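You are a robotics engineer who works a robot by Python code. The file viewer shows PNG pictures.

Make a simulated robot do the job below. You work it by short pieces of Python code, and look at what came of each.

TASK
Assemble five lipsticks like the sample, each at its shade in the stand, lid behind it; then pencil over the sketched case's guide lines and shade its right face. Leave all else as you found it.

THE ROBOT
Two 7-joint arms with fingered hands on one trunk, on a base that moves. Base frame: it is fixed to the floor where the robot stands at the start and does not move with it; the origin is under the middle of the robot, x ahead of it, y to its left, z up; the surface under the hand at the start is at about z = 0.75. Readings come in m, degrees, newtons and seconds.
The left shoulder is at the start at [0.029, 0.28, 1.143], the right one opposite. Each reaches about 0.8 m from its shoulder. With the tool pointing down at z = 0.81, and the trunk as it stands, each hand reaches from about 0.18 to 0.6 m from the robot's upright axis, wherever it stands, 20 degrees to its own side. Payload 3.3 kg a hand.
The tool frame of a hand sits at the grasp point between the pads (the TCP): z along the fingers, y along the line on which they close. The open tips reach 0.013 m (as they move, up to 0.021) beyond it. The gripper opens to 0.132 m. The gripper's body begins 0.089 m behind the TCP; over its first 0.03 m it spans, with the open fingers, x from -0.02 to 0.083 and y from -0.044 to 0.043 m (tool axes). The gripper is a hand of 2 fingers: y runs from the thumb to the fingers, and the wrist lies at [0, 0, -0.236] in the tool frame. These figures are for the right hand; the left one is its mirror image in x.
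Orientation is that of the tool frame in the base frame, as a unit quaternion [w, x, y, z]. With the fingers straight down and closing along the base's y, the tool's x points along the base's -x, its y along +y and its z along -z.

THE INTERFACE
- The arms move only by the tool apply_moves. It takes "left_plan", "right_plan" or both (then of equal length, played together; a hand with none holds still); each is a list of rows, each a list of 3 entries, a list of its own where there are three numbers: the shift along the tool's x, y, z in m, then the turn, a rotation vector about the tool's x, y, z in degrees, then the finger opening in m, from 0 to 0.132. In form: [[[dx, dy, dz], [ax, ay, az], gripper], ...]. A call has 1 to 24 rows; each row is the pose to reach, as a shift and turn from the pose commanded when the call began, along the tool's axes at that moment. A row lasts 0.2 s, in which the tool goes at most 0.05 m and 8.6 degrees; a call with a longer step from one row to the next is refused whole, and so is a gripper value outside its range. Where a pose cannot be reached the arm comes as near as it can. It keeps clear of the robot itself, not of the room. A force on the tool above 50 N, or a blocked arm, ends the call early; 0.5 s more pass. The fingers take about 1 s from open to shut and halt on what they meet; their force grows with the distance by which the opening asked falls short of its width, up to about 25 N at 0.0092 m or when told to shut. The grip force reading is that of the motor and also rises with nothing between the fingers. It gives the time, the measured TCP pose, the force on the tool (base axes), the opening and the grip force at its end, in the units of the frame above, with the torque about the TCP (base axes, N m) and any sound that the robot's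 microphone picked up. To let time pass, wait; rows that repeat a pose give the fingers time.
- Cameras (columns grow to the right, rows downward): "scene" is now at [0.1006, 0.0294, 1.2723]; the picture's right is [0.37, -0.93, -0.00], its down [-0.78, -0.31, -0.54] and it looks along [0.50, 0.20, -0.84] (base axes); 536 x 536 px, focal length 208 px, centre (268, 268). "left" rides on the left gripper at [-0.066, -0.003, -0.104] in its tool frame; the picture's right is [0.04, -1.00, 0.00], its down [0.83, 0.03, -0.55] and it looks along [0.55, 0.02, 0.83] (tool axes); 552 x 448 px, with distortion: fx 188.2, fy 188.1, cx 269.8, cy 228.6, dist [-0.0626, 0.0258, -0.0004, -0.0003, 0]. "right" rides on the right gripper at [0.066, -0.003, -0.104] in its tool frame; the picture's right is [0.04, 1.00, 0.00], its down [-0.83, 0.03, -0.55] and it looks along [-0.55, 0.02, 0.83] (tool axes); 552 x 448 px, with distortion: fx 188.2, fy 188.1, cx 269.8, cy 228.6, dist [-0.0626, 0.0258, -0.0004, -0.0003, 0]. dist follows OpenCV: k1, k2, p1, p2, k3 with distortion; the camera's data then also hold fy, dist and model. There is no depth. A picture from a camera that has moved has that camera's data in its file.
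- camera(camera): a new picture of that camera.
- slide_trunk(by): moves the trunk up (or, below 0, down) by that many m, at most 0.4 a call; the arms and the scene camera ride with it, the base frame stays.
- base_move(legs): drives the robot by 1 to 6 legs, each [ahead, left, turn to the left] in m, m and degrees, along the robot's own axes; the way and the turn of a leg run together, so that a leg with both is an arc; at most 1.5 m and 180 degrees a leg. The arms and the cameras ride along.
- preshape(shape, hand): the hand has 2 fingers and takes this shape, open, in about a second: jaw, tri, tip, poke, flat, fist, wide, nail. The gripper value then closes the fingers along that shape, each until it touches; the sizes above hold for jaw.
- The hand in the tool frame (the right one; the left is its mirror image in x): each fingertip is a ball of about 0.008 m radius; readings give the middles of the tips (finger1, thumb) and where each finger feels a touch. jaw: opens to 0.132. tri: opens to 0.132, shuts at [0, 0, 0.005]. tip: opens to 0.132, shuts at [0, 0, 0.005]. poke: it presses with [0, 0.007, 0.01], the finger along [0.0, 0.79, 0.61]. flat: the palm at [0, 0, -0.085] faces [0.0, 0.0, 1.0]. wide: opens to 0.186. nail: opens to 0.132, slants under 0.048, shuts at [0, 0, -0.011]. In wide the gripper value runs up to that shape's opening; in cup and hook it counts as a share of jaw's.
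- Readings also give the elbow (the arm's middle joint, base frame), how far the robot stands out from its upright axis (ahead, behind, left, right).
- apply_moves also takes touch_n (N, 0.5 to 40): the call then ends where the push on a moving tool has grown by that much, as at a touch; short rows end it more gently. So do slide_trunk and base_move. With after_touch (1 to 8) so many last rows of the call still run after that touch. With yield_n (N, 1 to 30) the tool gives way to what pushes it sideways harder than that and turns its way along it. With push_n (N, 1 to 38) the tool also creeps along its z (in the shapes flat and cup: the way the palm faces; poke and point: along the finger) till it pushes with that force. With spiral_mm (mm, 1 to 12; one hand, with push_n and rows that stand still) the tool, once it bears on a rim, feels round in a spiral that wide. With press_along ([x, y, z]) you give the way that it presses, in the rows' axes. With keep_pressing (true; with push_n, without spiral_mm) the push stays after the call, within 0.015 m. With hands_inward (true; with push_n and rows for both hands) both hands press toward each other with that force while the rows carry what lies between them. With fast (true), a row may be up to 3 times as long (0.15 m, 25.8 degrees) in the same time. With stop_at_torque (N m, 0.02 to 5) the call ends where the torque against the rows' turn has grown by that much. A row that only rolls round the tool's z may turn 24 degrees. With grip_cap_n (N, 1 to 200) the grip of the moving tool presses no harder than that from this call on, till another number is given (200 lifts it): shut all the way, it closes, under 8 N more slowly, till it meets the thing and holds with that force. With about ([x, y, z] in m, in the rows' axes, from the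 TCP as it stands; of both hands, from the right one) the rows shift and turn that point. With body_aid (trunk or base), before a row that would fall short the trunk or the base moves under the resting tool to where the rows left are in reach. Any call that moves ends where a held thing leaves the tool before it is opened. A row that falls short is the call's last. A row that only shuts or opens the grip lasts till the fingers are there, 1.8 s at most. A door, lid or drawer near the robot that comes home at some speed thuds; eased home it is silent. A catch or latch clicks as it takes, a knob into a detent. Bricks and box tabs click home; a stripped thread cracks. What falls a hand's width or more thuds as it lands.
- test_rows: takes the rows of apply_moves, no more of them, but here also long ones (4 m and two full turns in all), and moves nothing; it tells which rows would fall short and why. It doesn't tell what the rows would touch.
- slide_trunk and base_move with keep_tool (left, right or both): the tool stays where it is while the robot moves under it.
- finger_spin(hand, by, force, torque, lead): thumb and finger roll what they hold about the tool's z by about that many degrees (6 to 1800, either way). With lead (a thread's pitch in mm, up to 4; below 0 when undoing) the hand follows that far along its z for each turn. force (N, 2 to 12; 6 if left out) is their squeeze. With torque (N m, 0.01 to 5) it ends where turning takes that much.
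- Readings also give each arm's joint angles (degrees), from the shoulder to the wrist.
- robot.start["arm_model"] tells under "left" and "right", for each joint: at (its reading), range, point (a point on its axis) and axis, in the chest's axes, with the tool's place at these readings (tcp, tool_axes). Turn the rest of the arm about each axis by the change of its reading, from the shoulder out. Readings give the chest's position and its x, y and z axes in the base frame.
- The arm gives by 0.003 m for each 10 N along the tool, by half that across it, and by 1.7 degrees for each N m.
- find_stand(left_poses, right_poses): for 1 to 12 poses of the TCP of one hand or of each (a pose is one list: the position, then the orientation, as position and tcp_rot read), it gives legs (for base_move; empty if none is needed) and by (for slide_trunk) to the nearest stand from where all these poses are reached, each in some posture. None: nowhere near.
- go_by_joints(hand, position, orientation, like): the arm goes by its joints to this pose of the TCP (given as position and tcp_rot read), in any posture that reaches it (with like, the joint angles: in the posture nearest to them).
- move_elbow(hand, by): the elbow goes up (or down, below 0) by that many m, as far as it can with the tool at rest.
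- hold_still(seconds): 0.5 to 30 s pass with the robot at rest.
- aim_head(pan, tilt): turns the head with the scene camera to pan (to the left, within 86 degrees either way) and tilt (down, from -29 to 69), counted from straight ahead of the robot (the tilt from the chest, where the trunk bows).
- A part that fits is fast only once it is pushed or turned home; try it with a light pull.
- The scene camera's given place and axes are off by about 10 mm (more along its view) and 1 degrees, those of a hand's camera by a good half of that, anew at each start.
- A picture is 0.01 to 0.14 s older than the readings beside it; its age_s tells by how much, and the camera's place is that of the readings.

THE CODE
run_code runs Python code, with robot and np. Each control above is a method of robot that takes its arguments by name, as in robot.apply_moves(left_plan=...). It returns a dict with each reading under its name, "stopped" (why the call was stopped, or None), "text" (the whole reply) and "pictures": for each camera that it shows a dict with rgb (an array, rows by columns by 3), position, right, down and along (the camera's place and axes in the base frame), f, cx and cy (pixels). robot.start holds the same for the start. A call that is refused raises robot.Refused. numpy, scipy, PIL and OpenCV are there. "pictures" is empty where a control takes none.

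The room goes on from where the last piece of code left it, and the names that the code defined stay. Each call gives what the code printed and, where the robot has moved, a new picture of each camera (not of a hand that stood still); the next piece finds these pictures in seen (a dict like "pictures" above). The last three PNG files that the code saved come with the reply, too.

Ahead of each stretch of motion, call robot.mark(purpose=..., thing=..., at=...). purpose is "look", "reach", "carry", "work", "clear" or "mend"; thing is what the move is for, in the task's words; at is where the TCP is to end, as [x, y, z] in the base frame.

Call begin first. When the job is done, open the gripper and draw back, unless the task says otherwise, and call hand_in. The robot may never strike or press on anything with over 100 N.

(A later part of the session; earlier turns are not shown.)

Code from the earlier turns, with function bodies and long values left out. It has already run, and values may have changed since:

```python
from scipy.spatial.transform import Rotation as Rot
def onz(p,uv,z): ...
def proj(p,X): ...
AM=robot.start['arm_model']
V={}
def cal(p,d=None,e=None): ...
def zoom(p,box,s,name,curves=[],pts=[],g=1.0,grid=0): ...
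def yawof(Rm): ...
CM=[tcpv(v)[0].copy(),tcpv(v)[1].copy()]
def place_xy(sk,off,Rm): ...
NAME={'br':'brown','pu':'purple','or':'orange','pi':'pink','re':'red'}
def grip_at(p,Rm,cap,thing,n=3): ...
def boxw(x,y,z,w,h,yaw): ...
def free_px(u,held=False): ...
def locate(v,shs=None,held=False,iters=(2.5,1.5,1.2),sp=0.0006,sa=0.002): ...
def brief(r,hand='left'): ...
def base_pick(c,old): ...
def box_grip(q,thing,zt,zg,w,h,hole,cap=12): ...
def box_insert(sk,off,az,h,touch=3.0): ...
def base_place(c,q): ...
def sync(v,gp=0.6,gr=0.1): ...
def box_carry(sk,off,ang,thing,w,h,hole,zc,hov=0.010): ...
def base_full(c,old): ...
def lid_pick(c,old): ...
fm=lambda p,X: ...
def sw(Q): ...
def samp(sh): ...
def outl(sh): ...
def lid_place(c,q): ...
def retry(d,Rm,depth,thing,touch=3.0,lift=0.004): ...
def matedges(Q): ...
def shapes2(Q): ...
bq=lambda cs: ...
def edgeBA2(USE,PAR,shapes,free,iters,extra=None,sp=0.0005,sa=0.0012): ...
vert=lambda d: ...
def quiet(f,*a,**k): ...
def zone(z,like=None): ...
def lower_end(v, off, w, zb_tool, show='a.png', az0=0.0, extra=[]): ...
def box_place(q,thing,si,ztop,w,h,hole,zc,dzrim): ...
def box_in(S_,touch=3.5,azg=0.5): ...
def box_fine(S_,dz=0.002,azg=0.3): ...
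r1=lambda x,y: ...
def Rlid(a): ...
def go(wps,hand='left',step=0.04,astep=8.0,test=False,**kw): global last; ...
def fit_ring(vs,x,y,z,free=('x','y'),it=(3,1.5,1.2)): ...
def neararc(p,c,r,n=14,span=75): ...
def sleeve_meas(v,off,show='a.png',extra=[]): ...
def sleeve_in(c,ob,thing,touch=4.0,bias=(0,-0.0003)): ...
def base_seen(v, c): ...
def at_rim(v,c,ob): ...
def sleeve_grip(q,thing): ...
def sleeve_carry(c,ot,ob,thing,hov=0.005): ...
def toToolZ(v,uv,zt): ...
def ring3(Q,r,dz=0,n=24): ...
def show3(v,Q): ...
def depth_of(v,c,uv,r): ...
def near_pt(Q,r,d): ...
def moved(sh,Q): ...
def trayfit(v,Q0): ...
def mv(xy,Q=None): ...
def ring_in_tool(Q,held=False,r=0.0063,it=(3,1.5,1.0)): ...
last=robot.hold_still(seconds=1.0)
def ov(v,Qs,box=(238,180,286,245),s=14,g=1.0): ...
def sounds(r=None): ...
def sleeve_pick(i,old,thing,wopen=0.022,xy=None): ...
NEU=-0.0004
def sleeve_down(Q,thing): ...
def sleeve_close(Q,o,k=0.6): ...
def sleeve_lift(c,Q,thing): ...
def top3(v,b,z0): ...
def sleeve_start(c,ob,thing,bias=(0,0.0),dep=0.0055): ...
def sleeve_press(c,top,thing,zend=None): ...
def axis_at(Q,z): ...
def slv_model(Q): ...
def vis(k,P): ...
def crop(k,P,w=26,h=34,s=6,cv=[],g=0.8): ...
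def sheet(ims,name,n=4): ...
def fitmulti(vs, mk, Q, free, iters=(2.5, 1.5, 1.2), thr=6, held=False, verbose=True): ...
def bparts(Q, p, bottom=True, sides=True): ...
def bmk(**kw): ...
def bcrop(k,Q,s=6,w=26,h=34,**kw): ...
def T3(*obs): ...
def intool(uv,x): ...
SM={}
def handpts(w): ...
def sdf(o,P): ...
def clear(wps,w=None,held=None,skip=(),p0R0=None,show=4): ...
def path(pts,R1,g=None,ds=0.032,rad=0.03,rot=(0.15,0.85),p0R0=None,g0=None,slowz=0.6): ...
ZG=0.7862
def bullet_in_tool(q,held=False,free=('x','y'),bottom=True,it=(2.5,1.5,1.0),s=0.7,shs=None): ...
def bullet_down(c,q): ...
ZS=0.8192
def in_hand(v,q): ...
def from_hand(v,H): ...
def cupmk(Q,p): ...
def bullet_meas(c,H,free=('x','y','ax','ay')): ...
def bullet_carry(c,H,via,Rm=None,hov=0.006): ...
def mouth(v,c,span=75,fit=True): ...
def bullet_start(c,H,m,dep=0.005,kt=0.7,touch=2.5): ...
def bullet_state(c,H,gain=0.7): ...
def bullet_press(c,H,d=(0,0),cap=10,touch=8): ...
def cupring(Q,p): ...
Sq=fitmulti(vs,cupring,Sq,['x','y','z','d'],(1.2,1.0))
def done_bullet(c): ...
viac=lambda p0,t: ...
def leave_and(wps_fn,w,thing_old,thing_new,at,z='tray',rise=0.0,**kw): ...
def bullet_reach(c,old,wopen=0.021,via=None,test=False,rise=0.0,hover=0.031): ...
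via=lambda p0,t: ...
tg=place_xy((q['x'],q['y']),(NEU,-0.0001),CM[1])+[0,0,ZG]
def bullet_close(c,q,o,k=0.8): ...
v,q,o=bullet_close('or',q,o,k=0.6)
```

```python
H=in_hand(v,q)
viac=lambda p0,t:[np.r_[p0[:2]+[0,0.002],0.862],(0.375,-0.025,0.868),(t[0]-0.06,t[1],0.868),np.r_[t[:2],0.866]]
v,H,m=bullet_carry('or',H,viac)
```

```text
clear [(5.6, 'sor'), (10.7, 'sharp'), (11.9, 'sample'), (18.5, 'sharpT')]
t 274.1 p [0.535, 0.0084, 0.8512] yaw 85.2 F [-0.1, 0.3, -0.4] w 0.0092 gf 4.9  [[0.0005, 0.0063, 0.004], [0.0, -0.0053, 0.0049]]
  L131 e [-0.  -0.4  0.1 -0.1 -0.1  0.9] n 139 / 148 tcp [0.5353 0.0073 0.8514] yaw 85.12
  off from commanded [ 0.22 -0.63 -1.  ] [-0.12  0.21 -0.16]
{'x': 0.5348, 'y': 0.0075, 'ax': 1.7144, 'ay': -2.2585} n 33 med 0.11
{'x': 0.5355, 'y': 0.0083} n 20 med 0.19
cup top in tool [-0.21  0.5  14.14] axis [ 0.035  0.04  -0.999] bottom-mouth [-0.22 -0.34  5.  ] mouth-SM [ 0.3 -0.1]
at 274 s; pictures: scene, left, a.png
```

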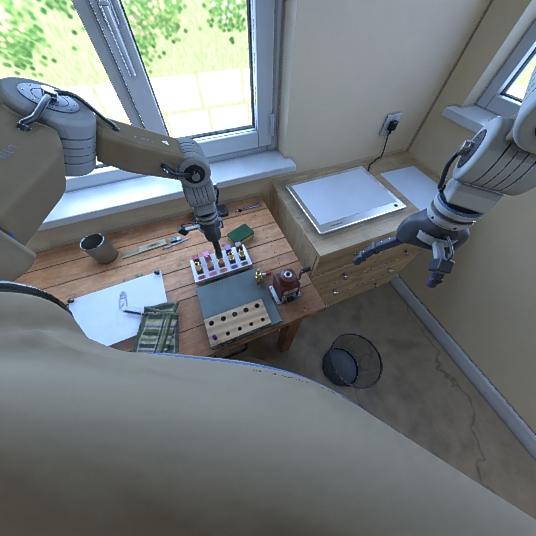

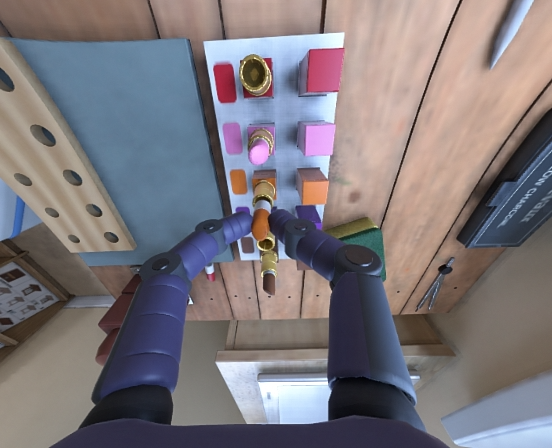

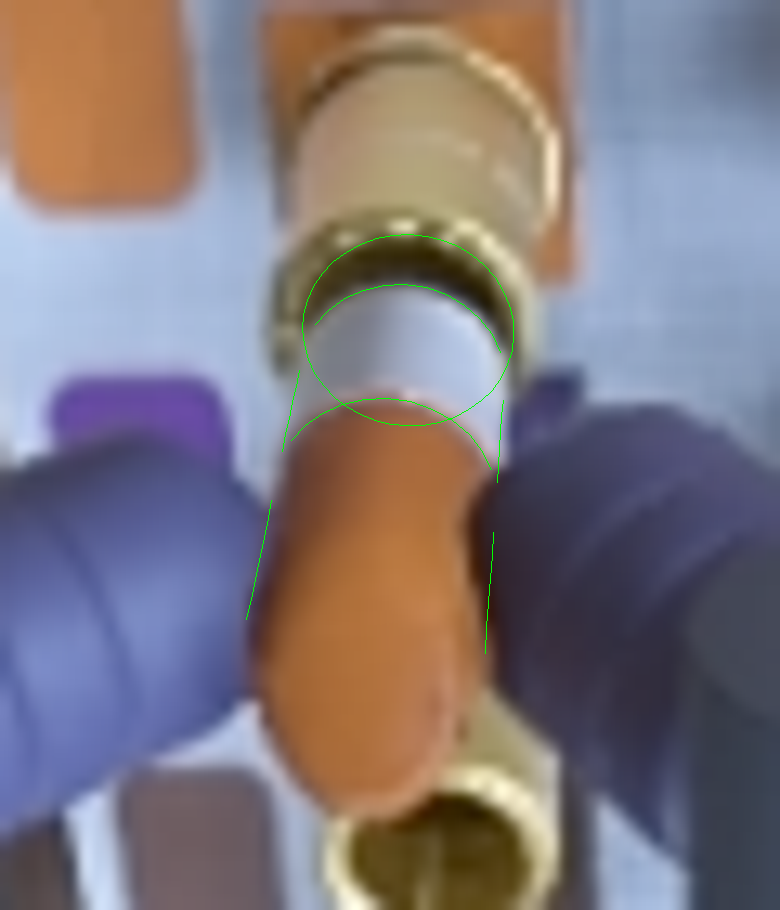

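```python
def bullet_in(c,H,m,kt=0.7,touch=6,cap=8):
    a=CM[1]@H['a'];rv=np.cross(a,[0,0,1]);Rm=Rot.from_rotvec(kt*rv).as_matrix()@CM[1];ob=H['c']-H['a']*0.0131
    pp=np.array([m[0],m[1],ZS])-Rm@ob;print('correction',((pp[:2]-CM[0][:2])*1000).round(2))
    robot.mark(purpose='work',thing=NAME[c]+' bullet into its sleeve',at=(pp-[0,0,0.011]).tolist())
    go([(pp+[0,0,0.0035],Rm,0.0,2),(pp-[0,0,0.0155],Rm,0.0,7)],touch_n=touch,grip_cap_n=cap);print(sounds())
    return bullet_state(c,H,0.0)
v,q,m=bullet_in('or',H,(0.5354,0.0083))
```

```text
correction [0.92 0.65]
t 276.6 p [0.5367, 0.0087, 0.8351] yaw 85.2 F [0.5, 0.3, 1.6] w 0.0089 gf 7.7 STOP stopped in row 9 (left hand): the force on the tool changed by as much as w [[-0.0003, 0.007, 0.0049], [-0.0009, -0.0044, 0.0059]]
[]
  L132 e [ 0.6 -0.5  0.6  0.4  1.3  1.7] n 137 / 148 tcp [0.5368 0.0075 0.836 ] yaw 85.12
  off from commanded [ 0.63 -0.75  0.92] [-0.11  0.14 -0.17]
{'x': 0.5358, 'y': 0.0074} n 11 med 0.14
{'x': 0.5346, 'y': 0.0066} n 9 med 0.16
cup top in tool [-0.22  0.5  14.14] nominal bottom-mouth [  1.33   0.93 -10.39] mouth-SM [-0.58 -1.8 ]
at 277 s; pictures: scene, left, a.png
```

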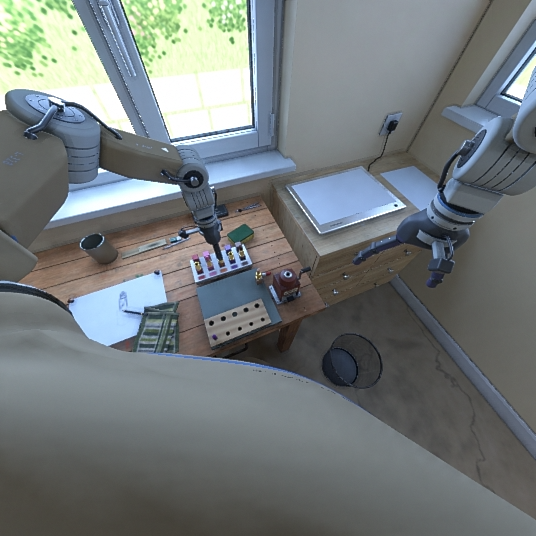

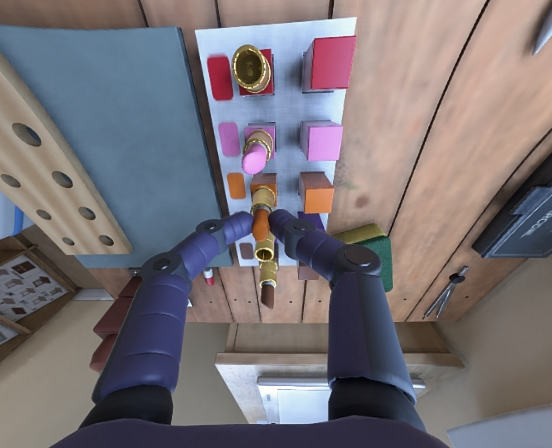

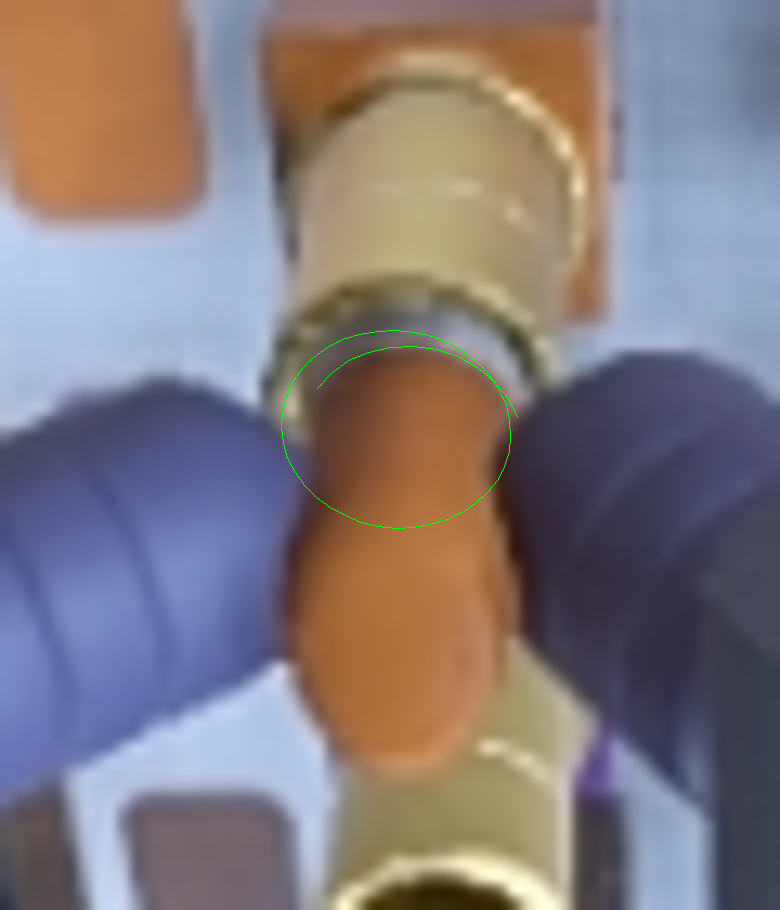

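```python
SM['or'].update(x=0.5358,y=0.008);done_bullet('or')
via=lambda p0,t:[p0+[0,0,0.056],(0.44,0.04,0.878),np.r_[t[:2],0.86]]
v,q=bullet_reach('pu','orange bullet in its sleeve',wopen=0.022,via=via)
zoom(v,(430,150,552,340),6,'b.png',g=0.8)
```

```text
clear [(5.2, 'wor'), (25.8, 'sor'), (30.7, 'wpi'), (36.7, 'rack')]
13 rows
t 277.5 p [0.537, 0.0089, 0.8346] yaw 85.2 F [0.0, -0.1, 0.1] w 0.0224 gf 0.1  
t 280.8 p [0.2946, 0.1188, 0.8178] yaw 85.2 F [-0.7, -1.0, -0.1] w 0.0184 gf 0.1  
  L133 e [ 0.4 -0.3 -0.3  0.7  0.2  1.1] n 172 / 187 tcp [0.2944 0.1179 0.8178] yaw 85.28
  off from commanded [-1.22  0.34  0.62] [-0.01  0.1   0.  ]
{'x': 0.2955, 'y': 0.1179} n 23 med 0.09
moved 0.00015128337728877492
at 281 s; pictures: scene, left, a.png, b.png
```

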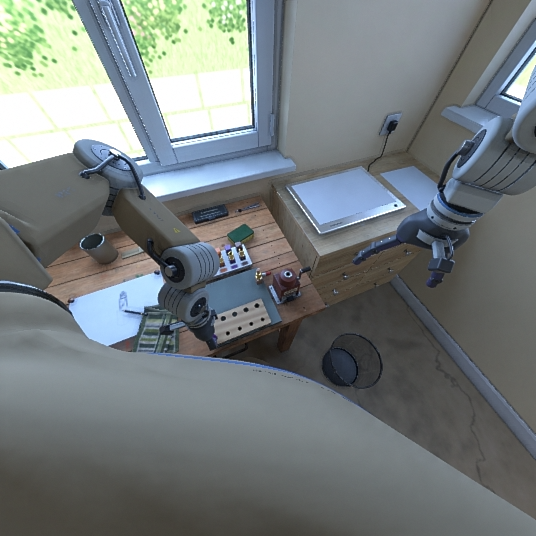

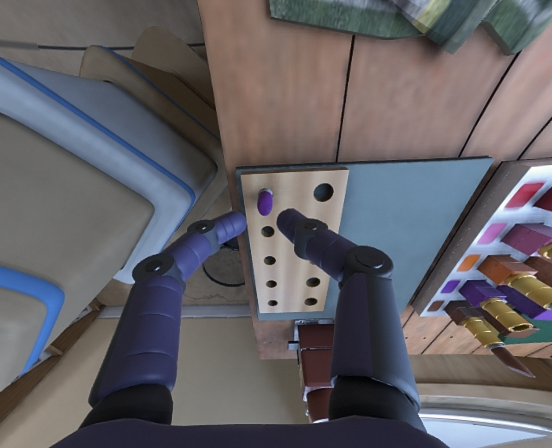

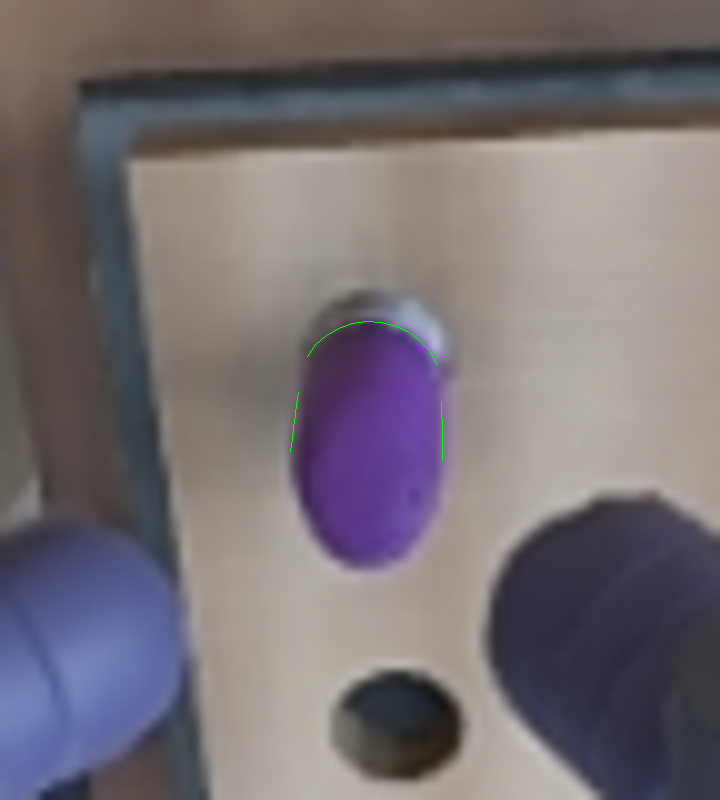

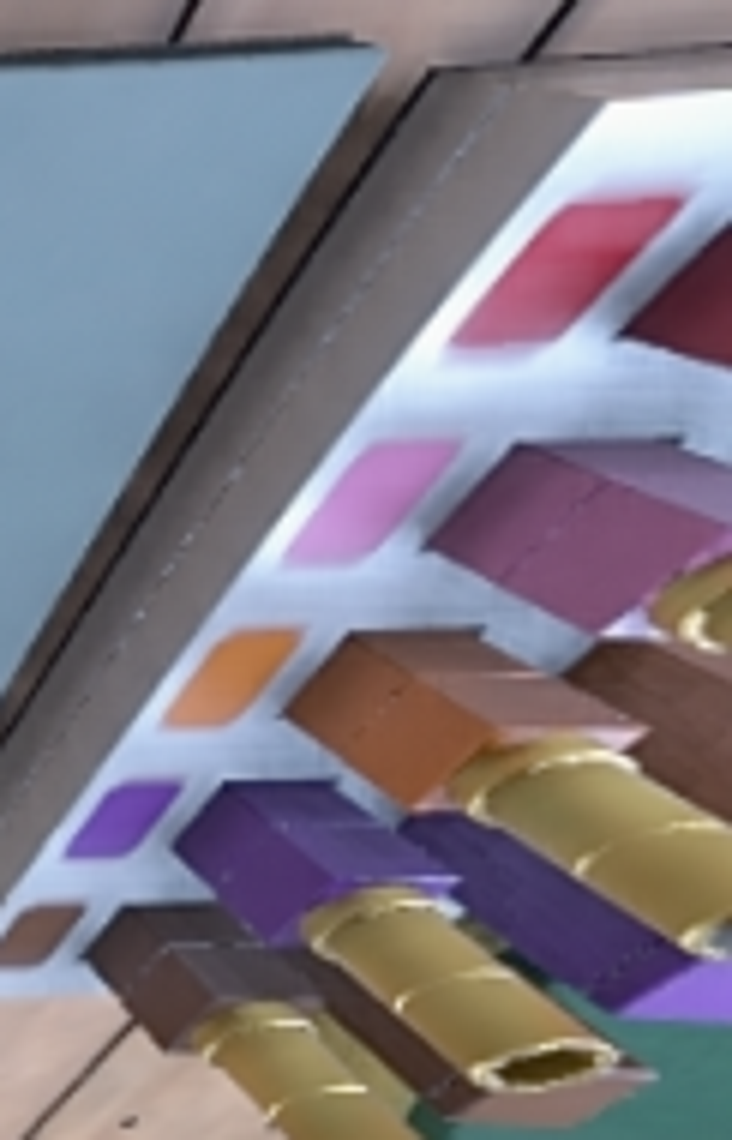

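```python
v,q,o=bullet_down('pu',q)
VSIDE=v
zoom(v,(470,310,552,400),12,'b.png',g=0.8)
```

```text
t 281.9 p [0.2963, 0.1179, 0.7864] yaw 85.2 F [-0.6, 0.0, -0.8] w 0.0184 gf 0.0  
  L134 e [ 0.1 -0.1 -0.2  0.1 -0.   0.6] n 160 / 168 tcp [0.2955 0.1172 0.7864] yaw 85.30
  off from commanded [ 0.14 -0.34  0.21] [0.08 0.11 0.02]
{'x': 0.2956, 'y': 0.118} n 24 med 0.11
axis at the tips, in tool [-0.85 -0.05  5.  ] tips [[0.0008, 0.0178, 0.0062], [-0.0007, -0.0183, 0.0057]]
at 282 s; pictures: scene, left, a.png, b.png
```

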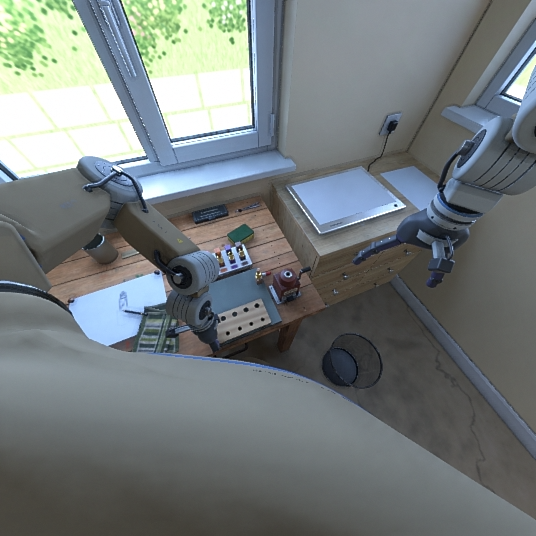

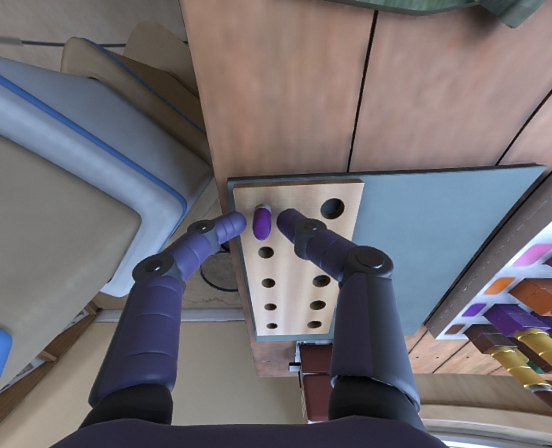

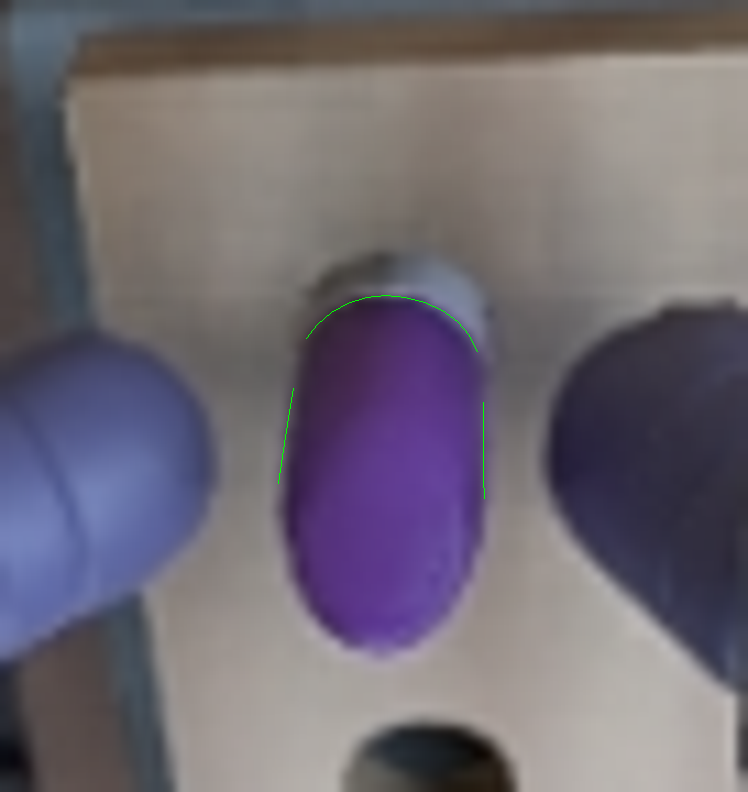

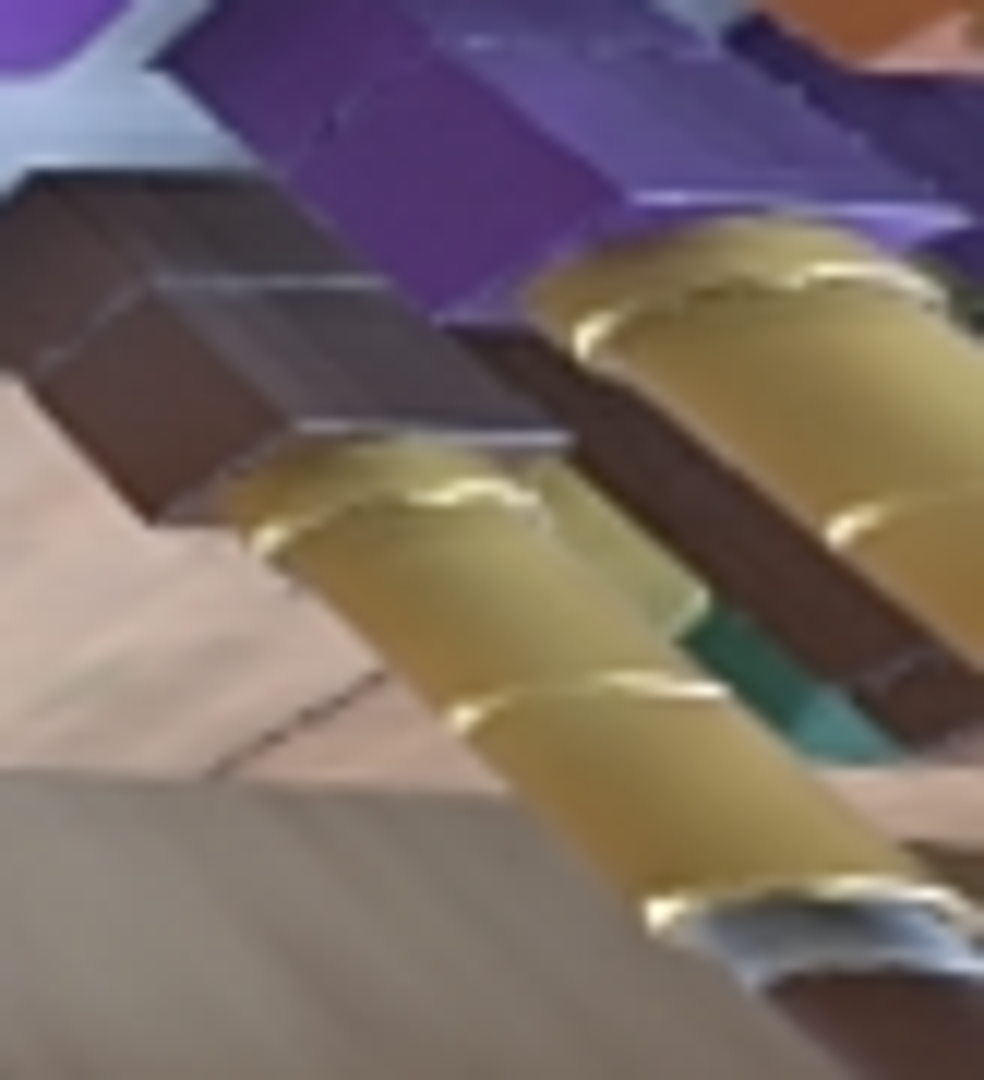

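```python
Bq=dict(x=0.5297,y=-0.0705,z=0.8222,rw=0.0059,rc=0.0059,h=0.013,ax=0,ay=0,d=0.003)
vsb=['L133','L134','L131','L132']
Bq=fitmulti(vsb,bmk(bottom=False),Bq,['x','y'],(2,1.5));Bq=fitmulti(vsb,cupring,Bq,['x','y','z','d'],(1.2,1.0))
vss=['L128','L129','L130','L123','L122','L125','L127']
Sq2=fitmulti(vss,cupring,Sq,['x','y','z','d'],(1.5,1.2,1.0))
ims=[]
for k,Qq in [('L133',Bq),('L134',Bq),('L123',Sq2),('L127',Sq2)]:
    p=cal(k);ims.append(crop(k,(Qq['x'],Qq['y'],Qq['z']),22,22,14,[bparts(Qq,p,bottom=False)[0][0]]+[neararc(p,(Qq['x'],Qq['y'],Qq['z']-Qq['d']),0.0063,20,100)[0]]))
sheet(ims,'b.png',2)
v,q,o=bullet_close('pu',q,o,k=0.8)
```

```text
{'x': 0.5294, 'y': -0.0714} n 77 med 0.18
{'x': 0.5294, 'y': -0.0709, 'z': 0.8225, 'd': 0.0035} n 128 med 0.14
{'x': 0.4157, 'y': -0.0833, 'z': 0.8209, 'd': 0.0033} n 221 med 0.16
t 282.9 p [0.2957, 0.1181, 0.7875] yaw 85.2 F [-0.6, -0.1, 0.4] w 0.0073 gf 5.2  [[-0.001, 0.0056, 0.0051], [-0.0007, -0.0061, 0.0051]]
  L135 e [ 0.2  0.  -0.3  0.2  0.5  1.2] n 152 / 158 tcp [0.2954 0.118  0.7865] yaw 85.31
  off from commanded [0.13 0.4  0.1 ] [-0.04  0.06  0.03]
{'x': 0.2954, 'y': 0.1187} n 22 med 0.19
axis at the tips, in tool [-0.64  0.05  5.  ] tips [[0.0005, 0.0122, 0.0062], [0.0003, -0.0119, 0.0034]]
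at 283 s; pictures: scene, left, b.png, a.png
```

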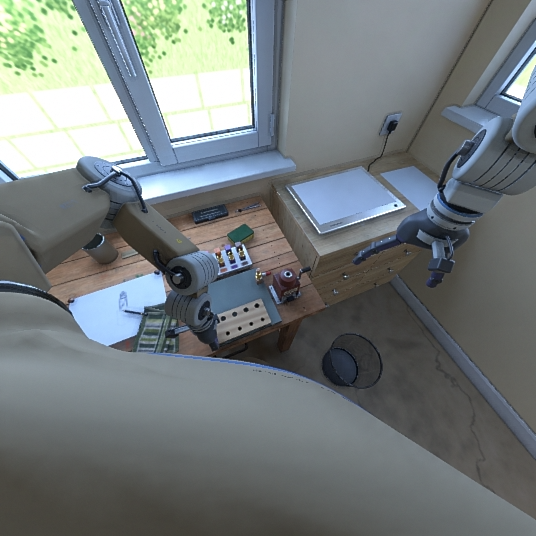

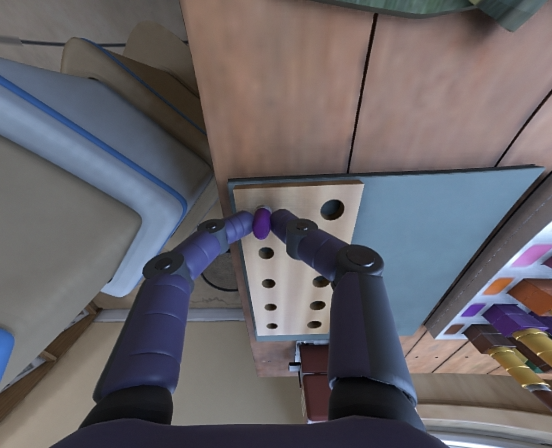

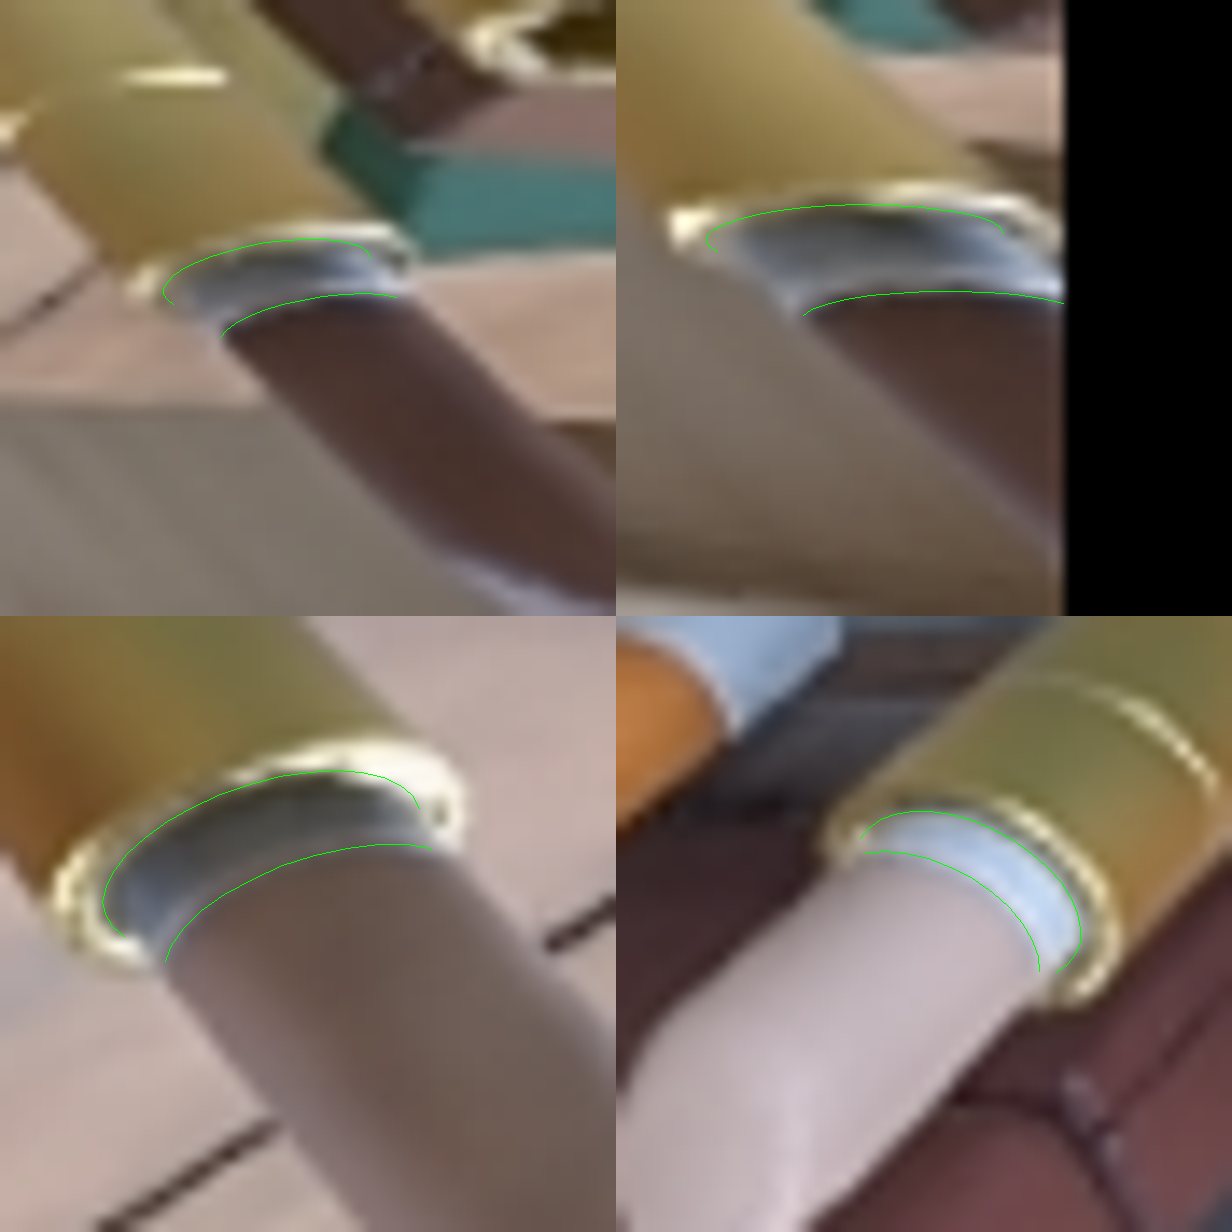

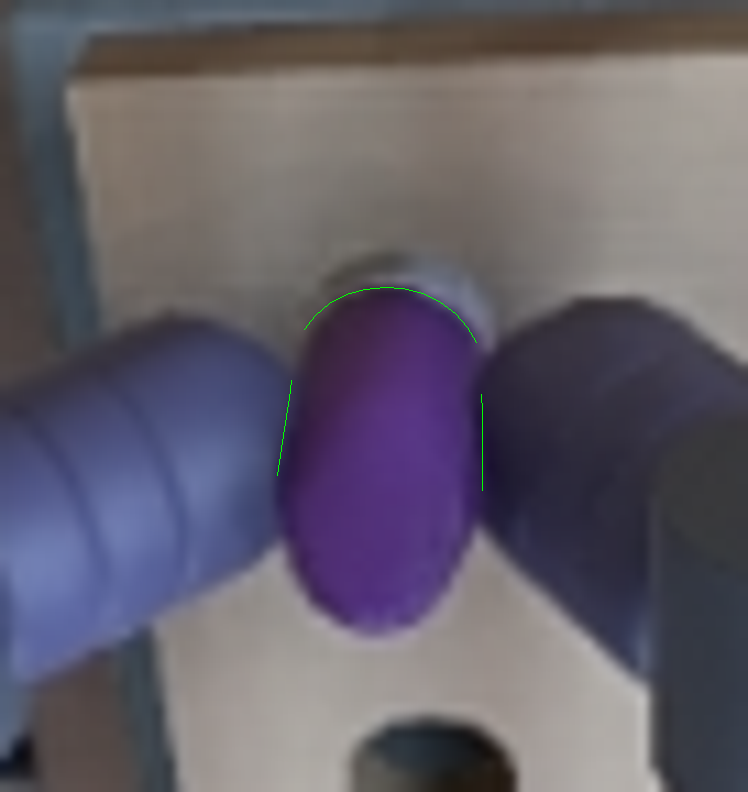

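```python
q['ax']=-2.0;q['y']-=0.0002;H=in_hand(v,q)
viac=lambda p0,t:[np.r_[p0[:2],0.836],(0.40,0.03,0.862),(t[0]-0.055,t[1]+0.003,0.868),np.r_[t[:2],0.866]]
v,H,m=bullet_carry('pu',H,viac)
```

```text
clear [(5.3, 'spu'), (12.5, 'rack'), (25.9, 'wbr'), (26.1, 'wor')]
t 286.2 p [0.5327, -0.0309, 0.8524] yaw 85.2 F [0.0, -0.6, 0.4] w 0.0071 gf 5.1  [[-0.0009, 0.0064, 0.0054], [-0.0013, -0.0063, 0.0047]]
  L136 e [ 0.   0.  -0.1  0.6  0.6  0.6] n 111 / 116 tcp [ 0.532  -0.0321  0.8519] yaw 85.26
  off from commanded [ 0.09 -0.98 -0.18] [-0.07  0.08 -0.02]
{'x': 0.5323, 'y': -0.0307, 'ax': -0.4123, 'ay': -1.5563} n 34 med 0.13
{'x': 0.532, 'y': -0.0316} n 20 med 0.36
cup top in tool [-1.45 -0.17 13.78] axis [-0.004  0.029 -1.   ] bottom-mouth [0.63 0.81 5.82] mouth-SM [ 0.05 -0.47]
at 286 s; pictures: scene, left, a.png
```

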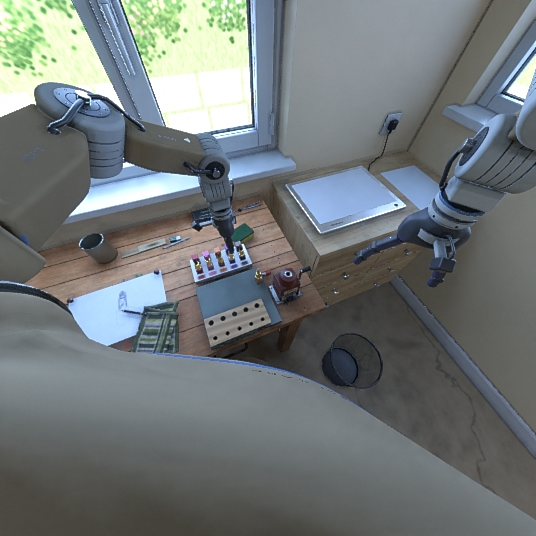

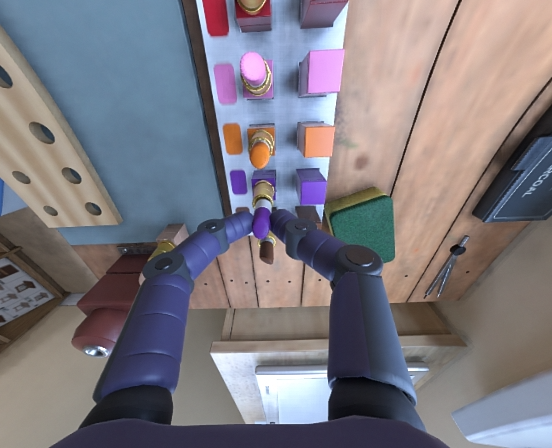

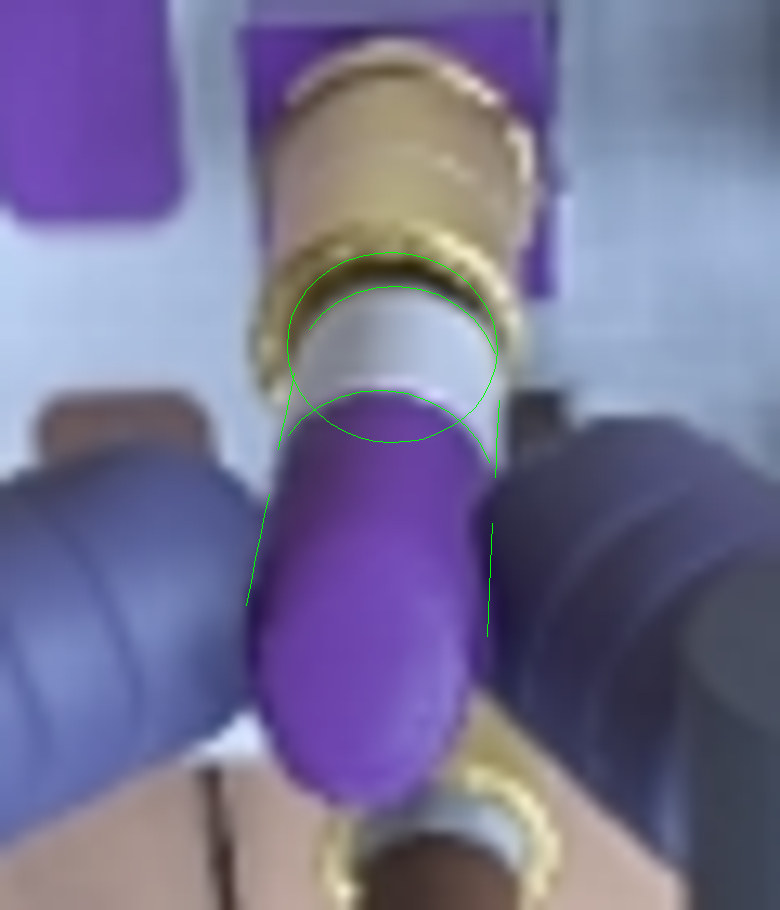

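```python
v,q,m=bullet_in('pu',H,(0.5317,-0.0317),kt=0.5,touch=5,cap=8)
```

```text
correction [-0.52 -1.42]
t 288.6 p [0.5311, -0.0323, 0.8349] yaw 85.2 F [-0.5, -0.5, 2.3] w 0.0081 gf 7.7 STOP stopped in row 9 (left hand): the force on the tool changed by as much as w [[-0.0013, 0.0064, 0.0047], [-0.0012, -0.0064, 0.0039]]
[]
  L137 e [ 0.6 -0.3  0.1 -0.8  0.4  0.1] n 96 / 103 tcp [ 0.5313 -0.0333  0.8354] yaw 85.24
  off from commanded [-0.17 -0.16  0.52] [ 0.02 -0.08 -0.04]
{'x': 0.5312, 'y': -0.0319} n 11 med 0.07
{'x': 0.533, 'y': -0.0309} n 14 med 0.15
cup top in tool [-1.36 -0.04 13.78] nominal bottom-mouth [ -1.48  -0.99 -10.66] mouth-SM [1.13 0.31]
at 289 s; pictures: scene, left, a.png
```

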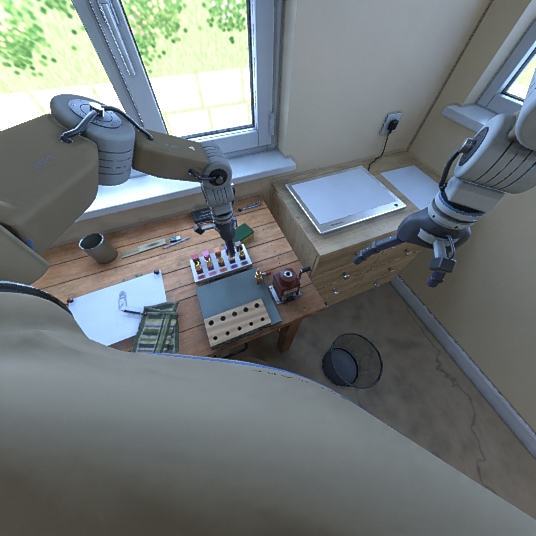

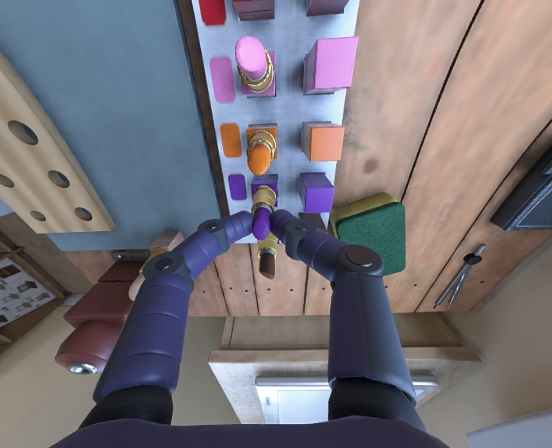

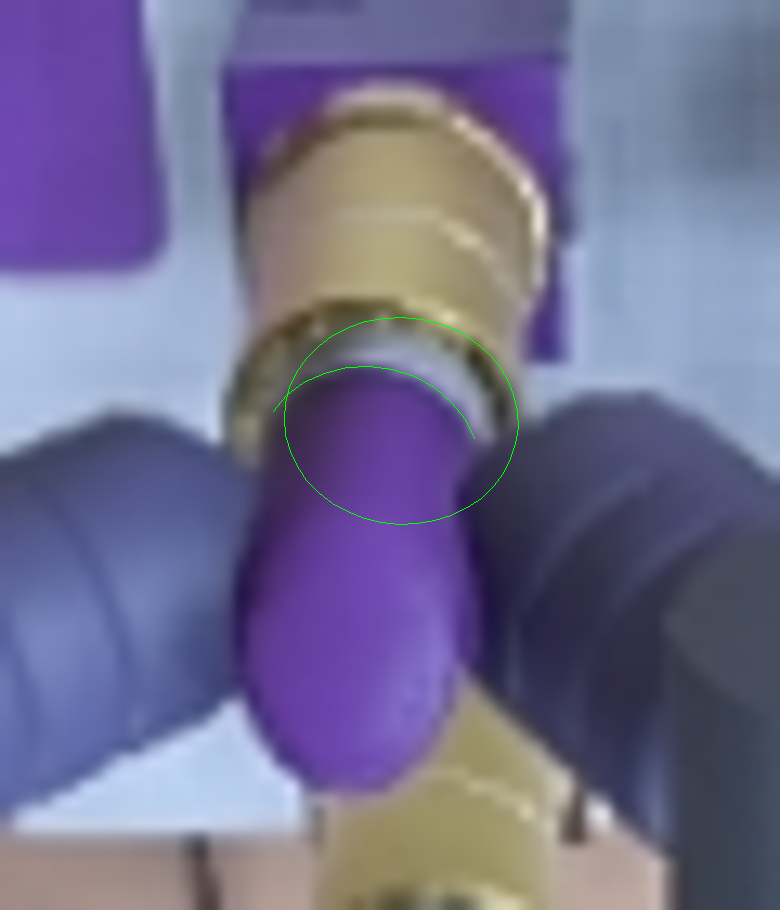

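```python
done_bullet('pu')
ks=['L94','L117','L131','L132','L128','L115','L125','L127']
sheet([crop(k,(0.448,-0.125,0.756),18,18,9) for k in ks],'a.png')
```

```text
(hand, p, Rm, base=(0, 0, 0), dz=0, q0=None, margin=3)
at 289 s; pictures: a.png
```

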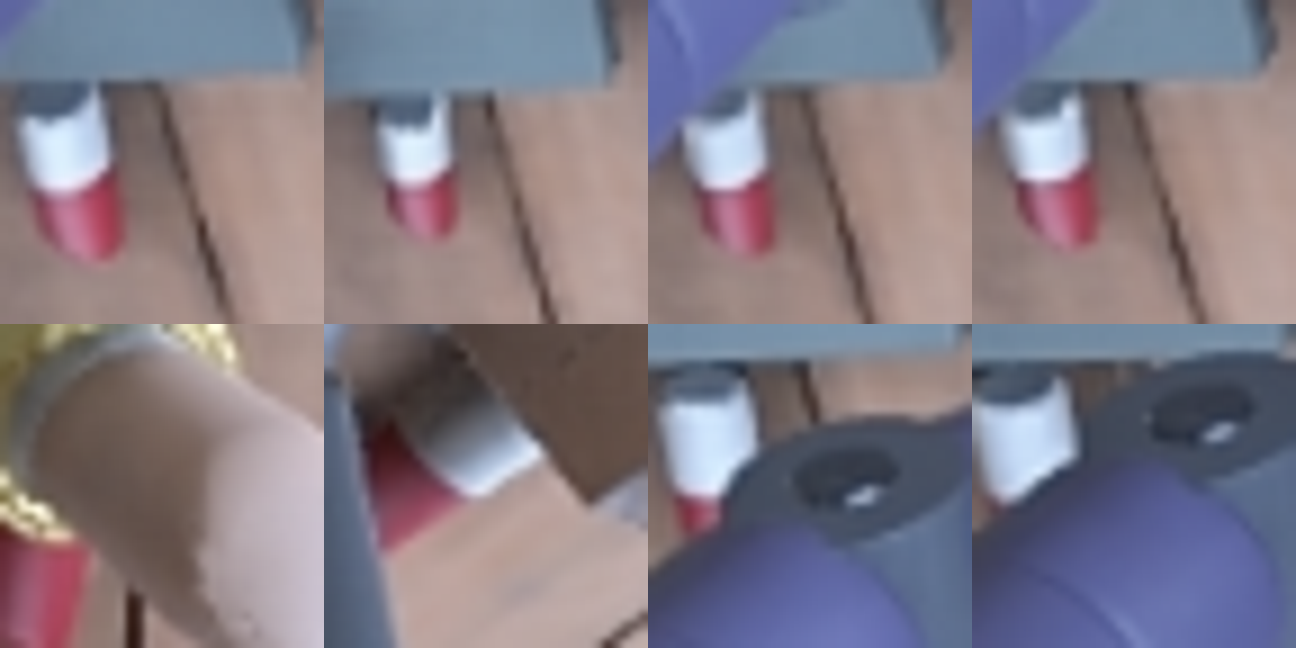

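```python
def RbOf(Q):
    R=Rot.from_rotvec(np.radians([Q.get('ax',0),Q.get('ay',0),0])).as_matrix()
    if 'az' in Q:
        a=np.radians(Q['az']);e=np.radians(Q.get('ael',0));z=np.array([np.cos(a)*np.cos(e),np.sin(a)*np.cos(e),np.sin(e)]);x=np.array([-np.sin(a),np.cos(a),0]);R=np.c_[x,np.cross(z,x),z]
    return R
def bparts(Q,p,bottom=True,sides=True):
    Rb=RbOf(Q);c=np.array([Q['x'],Q['y'],Q['z']])
    d=Rb.T@(p['position']-c);a0=np.arctan2(d[1],d[0]);rho=np.hypot(d[0],d[1]);out=[]
    def arc_(r,z,span,n):
        t=a0+np.radians(np.linspace(-span,span,n));return np.c_[r*np.cos(t),r*np.sin(t),z+0*t],np.c_[-np.sin(t),np.cos(t),0*t]
    out.append(arc_(Q['rw'],0,65,12))
    if bottom: out.append(arc_(Q['rc'],-Q['h'],65,12))
    if sides:
        for sg in (-1,1):
            for r,zz in ((Q['rw'],np.linspace(0.003,0.014,6)),)+(((Q['rc'],np.linspace(-Q['h']+0.002,-0.002,6)),) if bottom else ()):
                t=a0+sg*np.arccos(min(r/rho,1));out.append((np.c_[0*zz+r*np.cos(t),0*zz+r*np.sin(t),zz],np.c_[0*zz,0*zz,0*zz+1]))
    return [(X@Rb.T+c,T@Rb.T) for X,T in out]
u=proj(cal('L94'),np.array([[0.448,-0.125,0.756]]))[0]
P=onz(cal('L94'),(int(u[0]-18)+70/9,int(u[1]-18)+190/9),0.762);print(P)
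Rq=dict(x=P[0],y=P[1],z=0.7565,az=-100,rw=0.0059,rc=0.0059,h=0.0131)
vsr=['L94','L117','L131','L132','L90','L91','L125']
Rq=fitmulti(vsr,bmk(),Rq,['x','y','az'],(3,2,1.5));Rq=fitmulti(vsr+['L115','L127'],bmk(),Rq,['x','y','z','az'],(1.2,1.0))
sheet([crop(k,(0.448,-0.125,0.756),18,18,9,[a for a,b in bparts(Rq,cal(k))]) for k in ks],'a.png')
print(AM['left']['range'],last['left_joint angles'] if 'left_joint angles' in last else [k for k in last if 'joint' in k])
```

```text
[ 0.4366 -0.1211  0.762 ]
{'x': 0.4357, 'y': -0.1193, 'az': -93.3787} n 261 med 0.29
{'x': 0.4356, 'y': -0.1195, 'z': 0.7564, 'az': -92.9817} n 240 med 0.25
[[-66.0, 170.0], [-23.0, 147.0], [-147.0, 147.0], [2.0, 144.0], [-84.0, 84.0], [-115.0, 115.0], [-172.0, 172.0]] [86.0, 27.8, -119.6, 68.5, -58.9, 7.9, -2.9]
at 289 s; pictures: a.png
```

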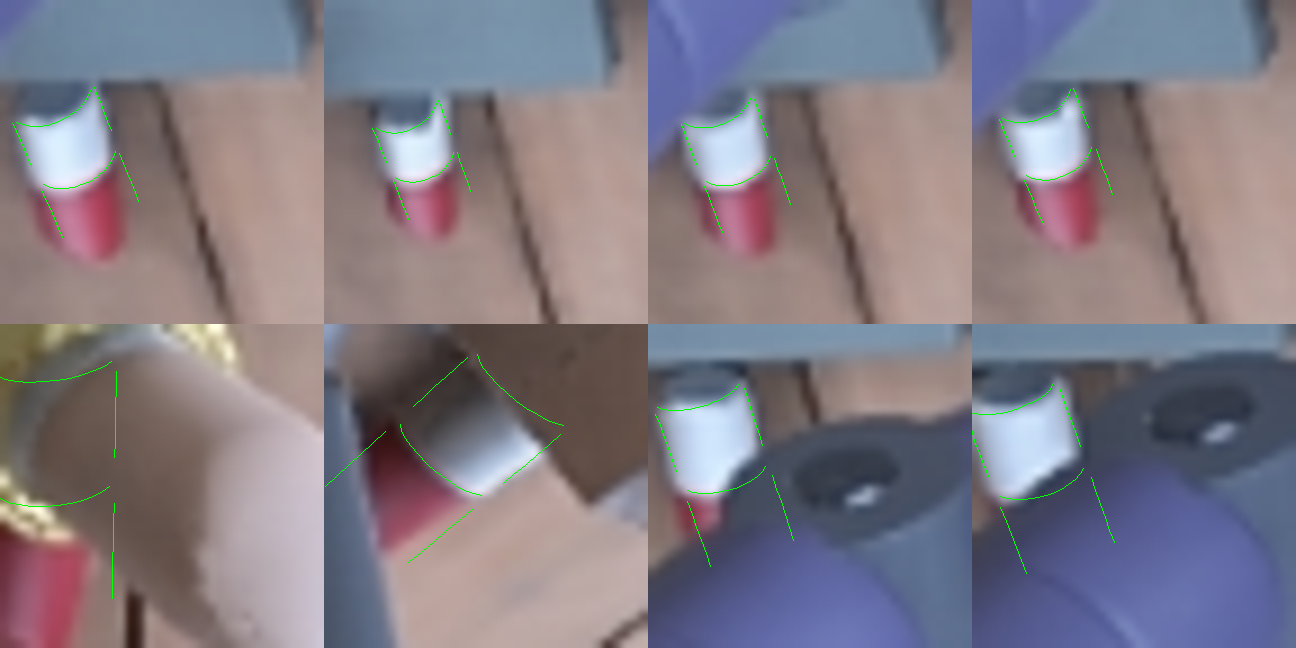

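```python
Rq['az']=-104
Rq=fitmulti(vsr+['L115','L127'],bmk(),Rq,['x','y','z','az'],(1.3,1.0,0.8))
ims=[crop(k,(0.44,-0.125,0.756),18,18,9,[a for a,b in bparts(Rq,cal(k))]) for k in ['L94','L117','L131','L115','L128','L129','L125']]
p=V['S_b'];ims.append(zoom(p,(252,256,288,292),9,None,g=0.8))
sheet(ims,'a.png')
```

```text
{'x': 0.4349, 'y': -0.1188, 'z': 0.7567, 'az': -100.8506} n 237 med 0.26
at 289 s; pictures: a.png
```

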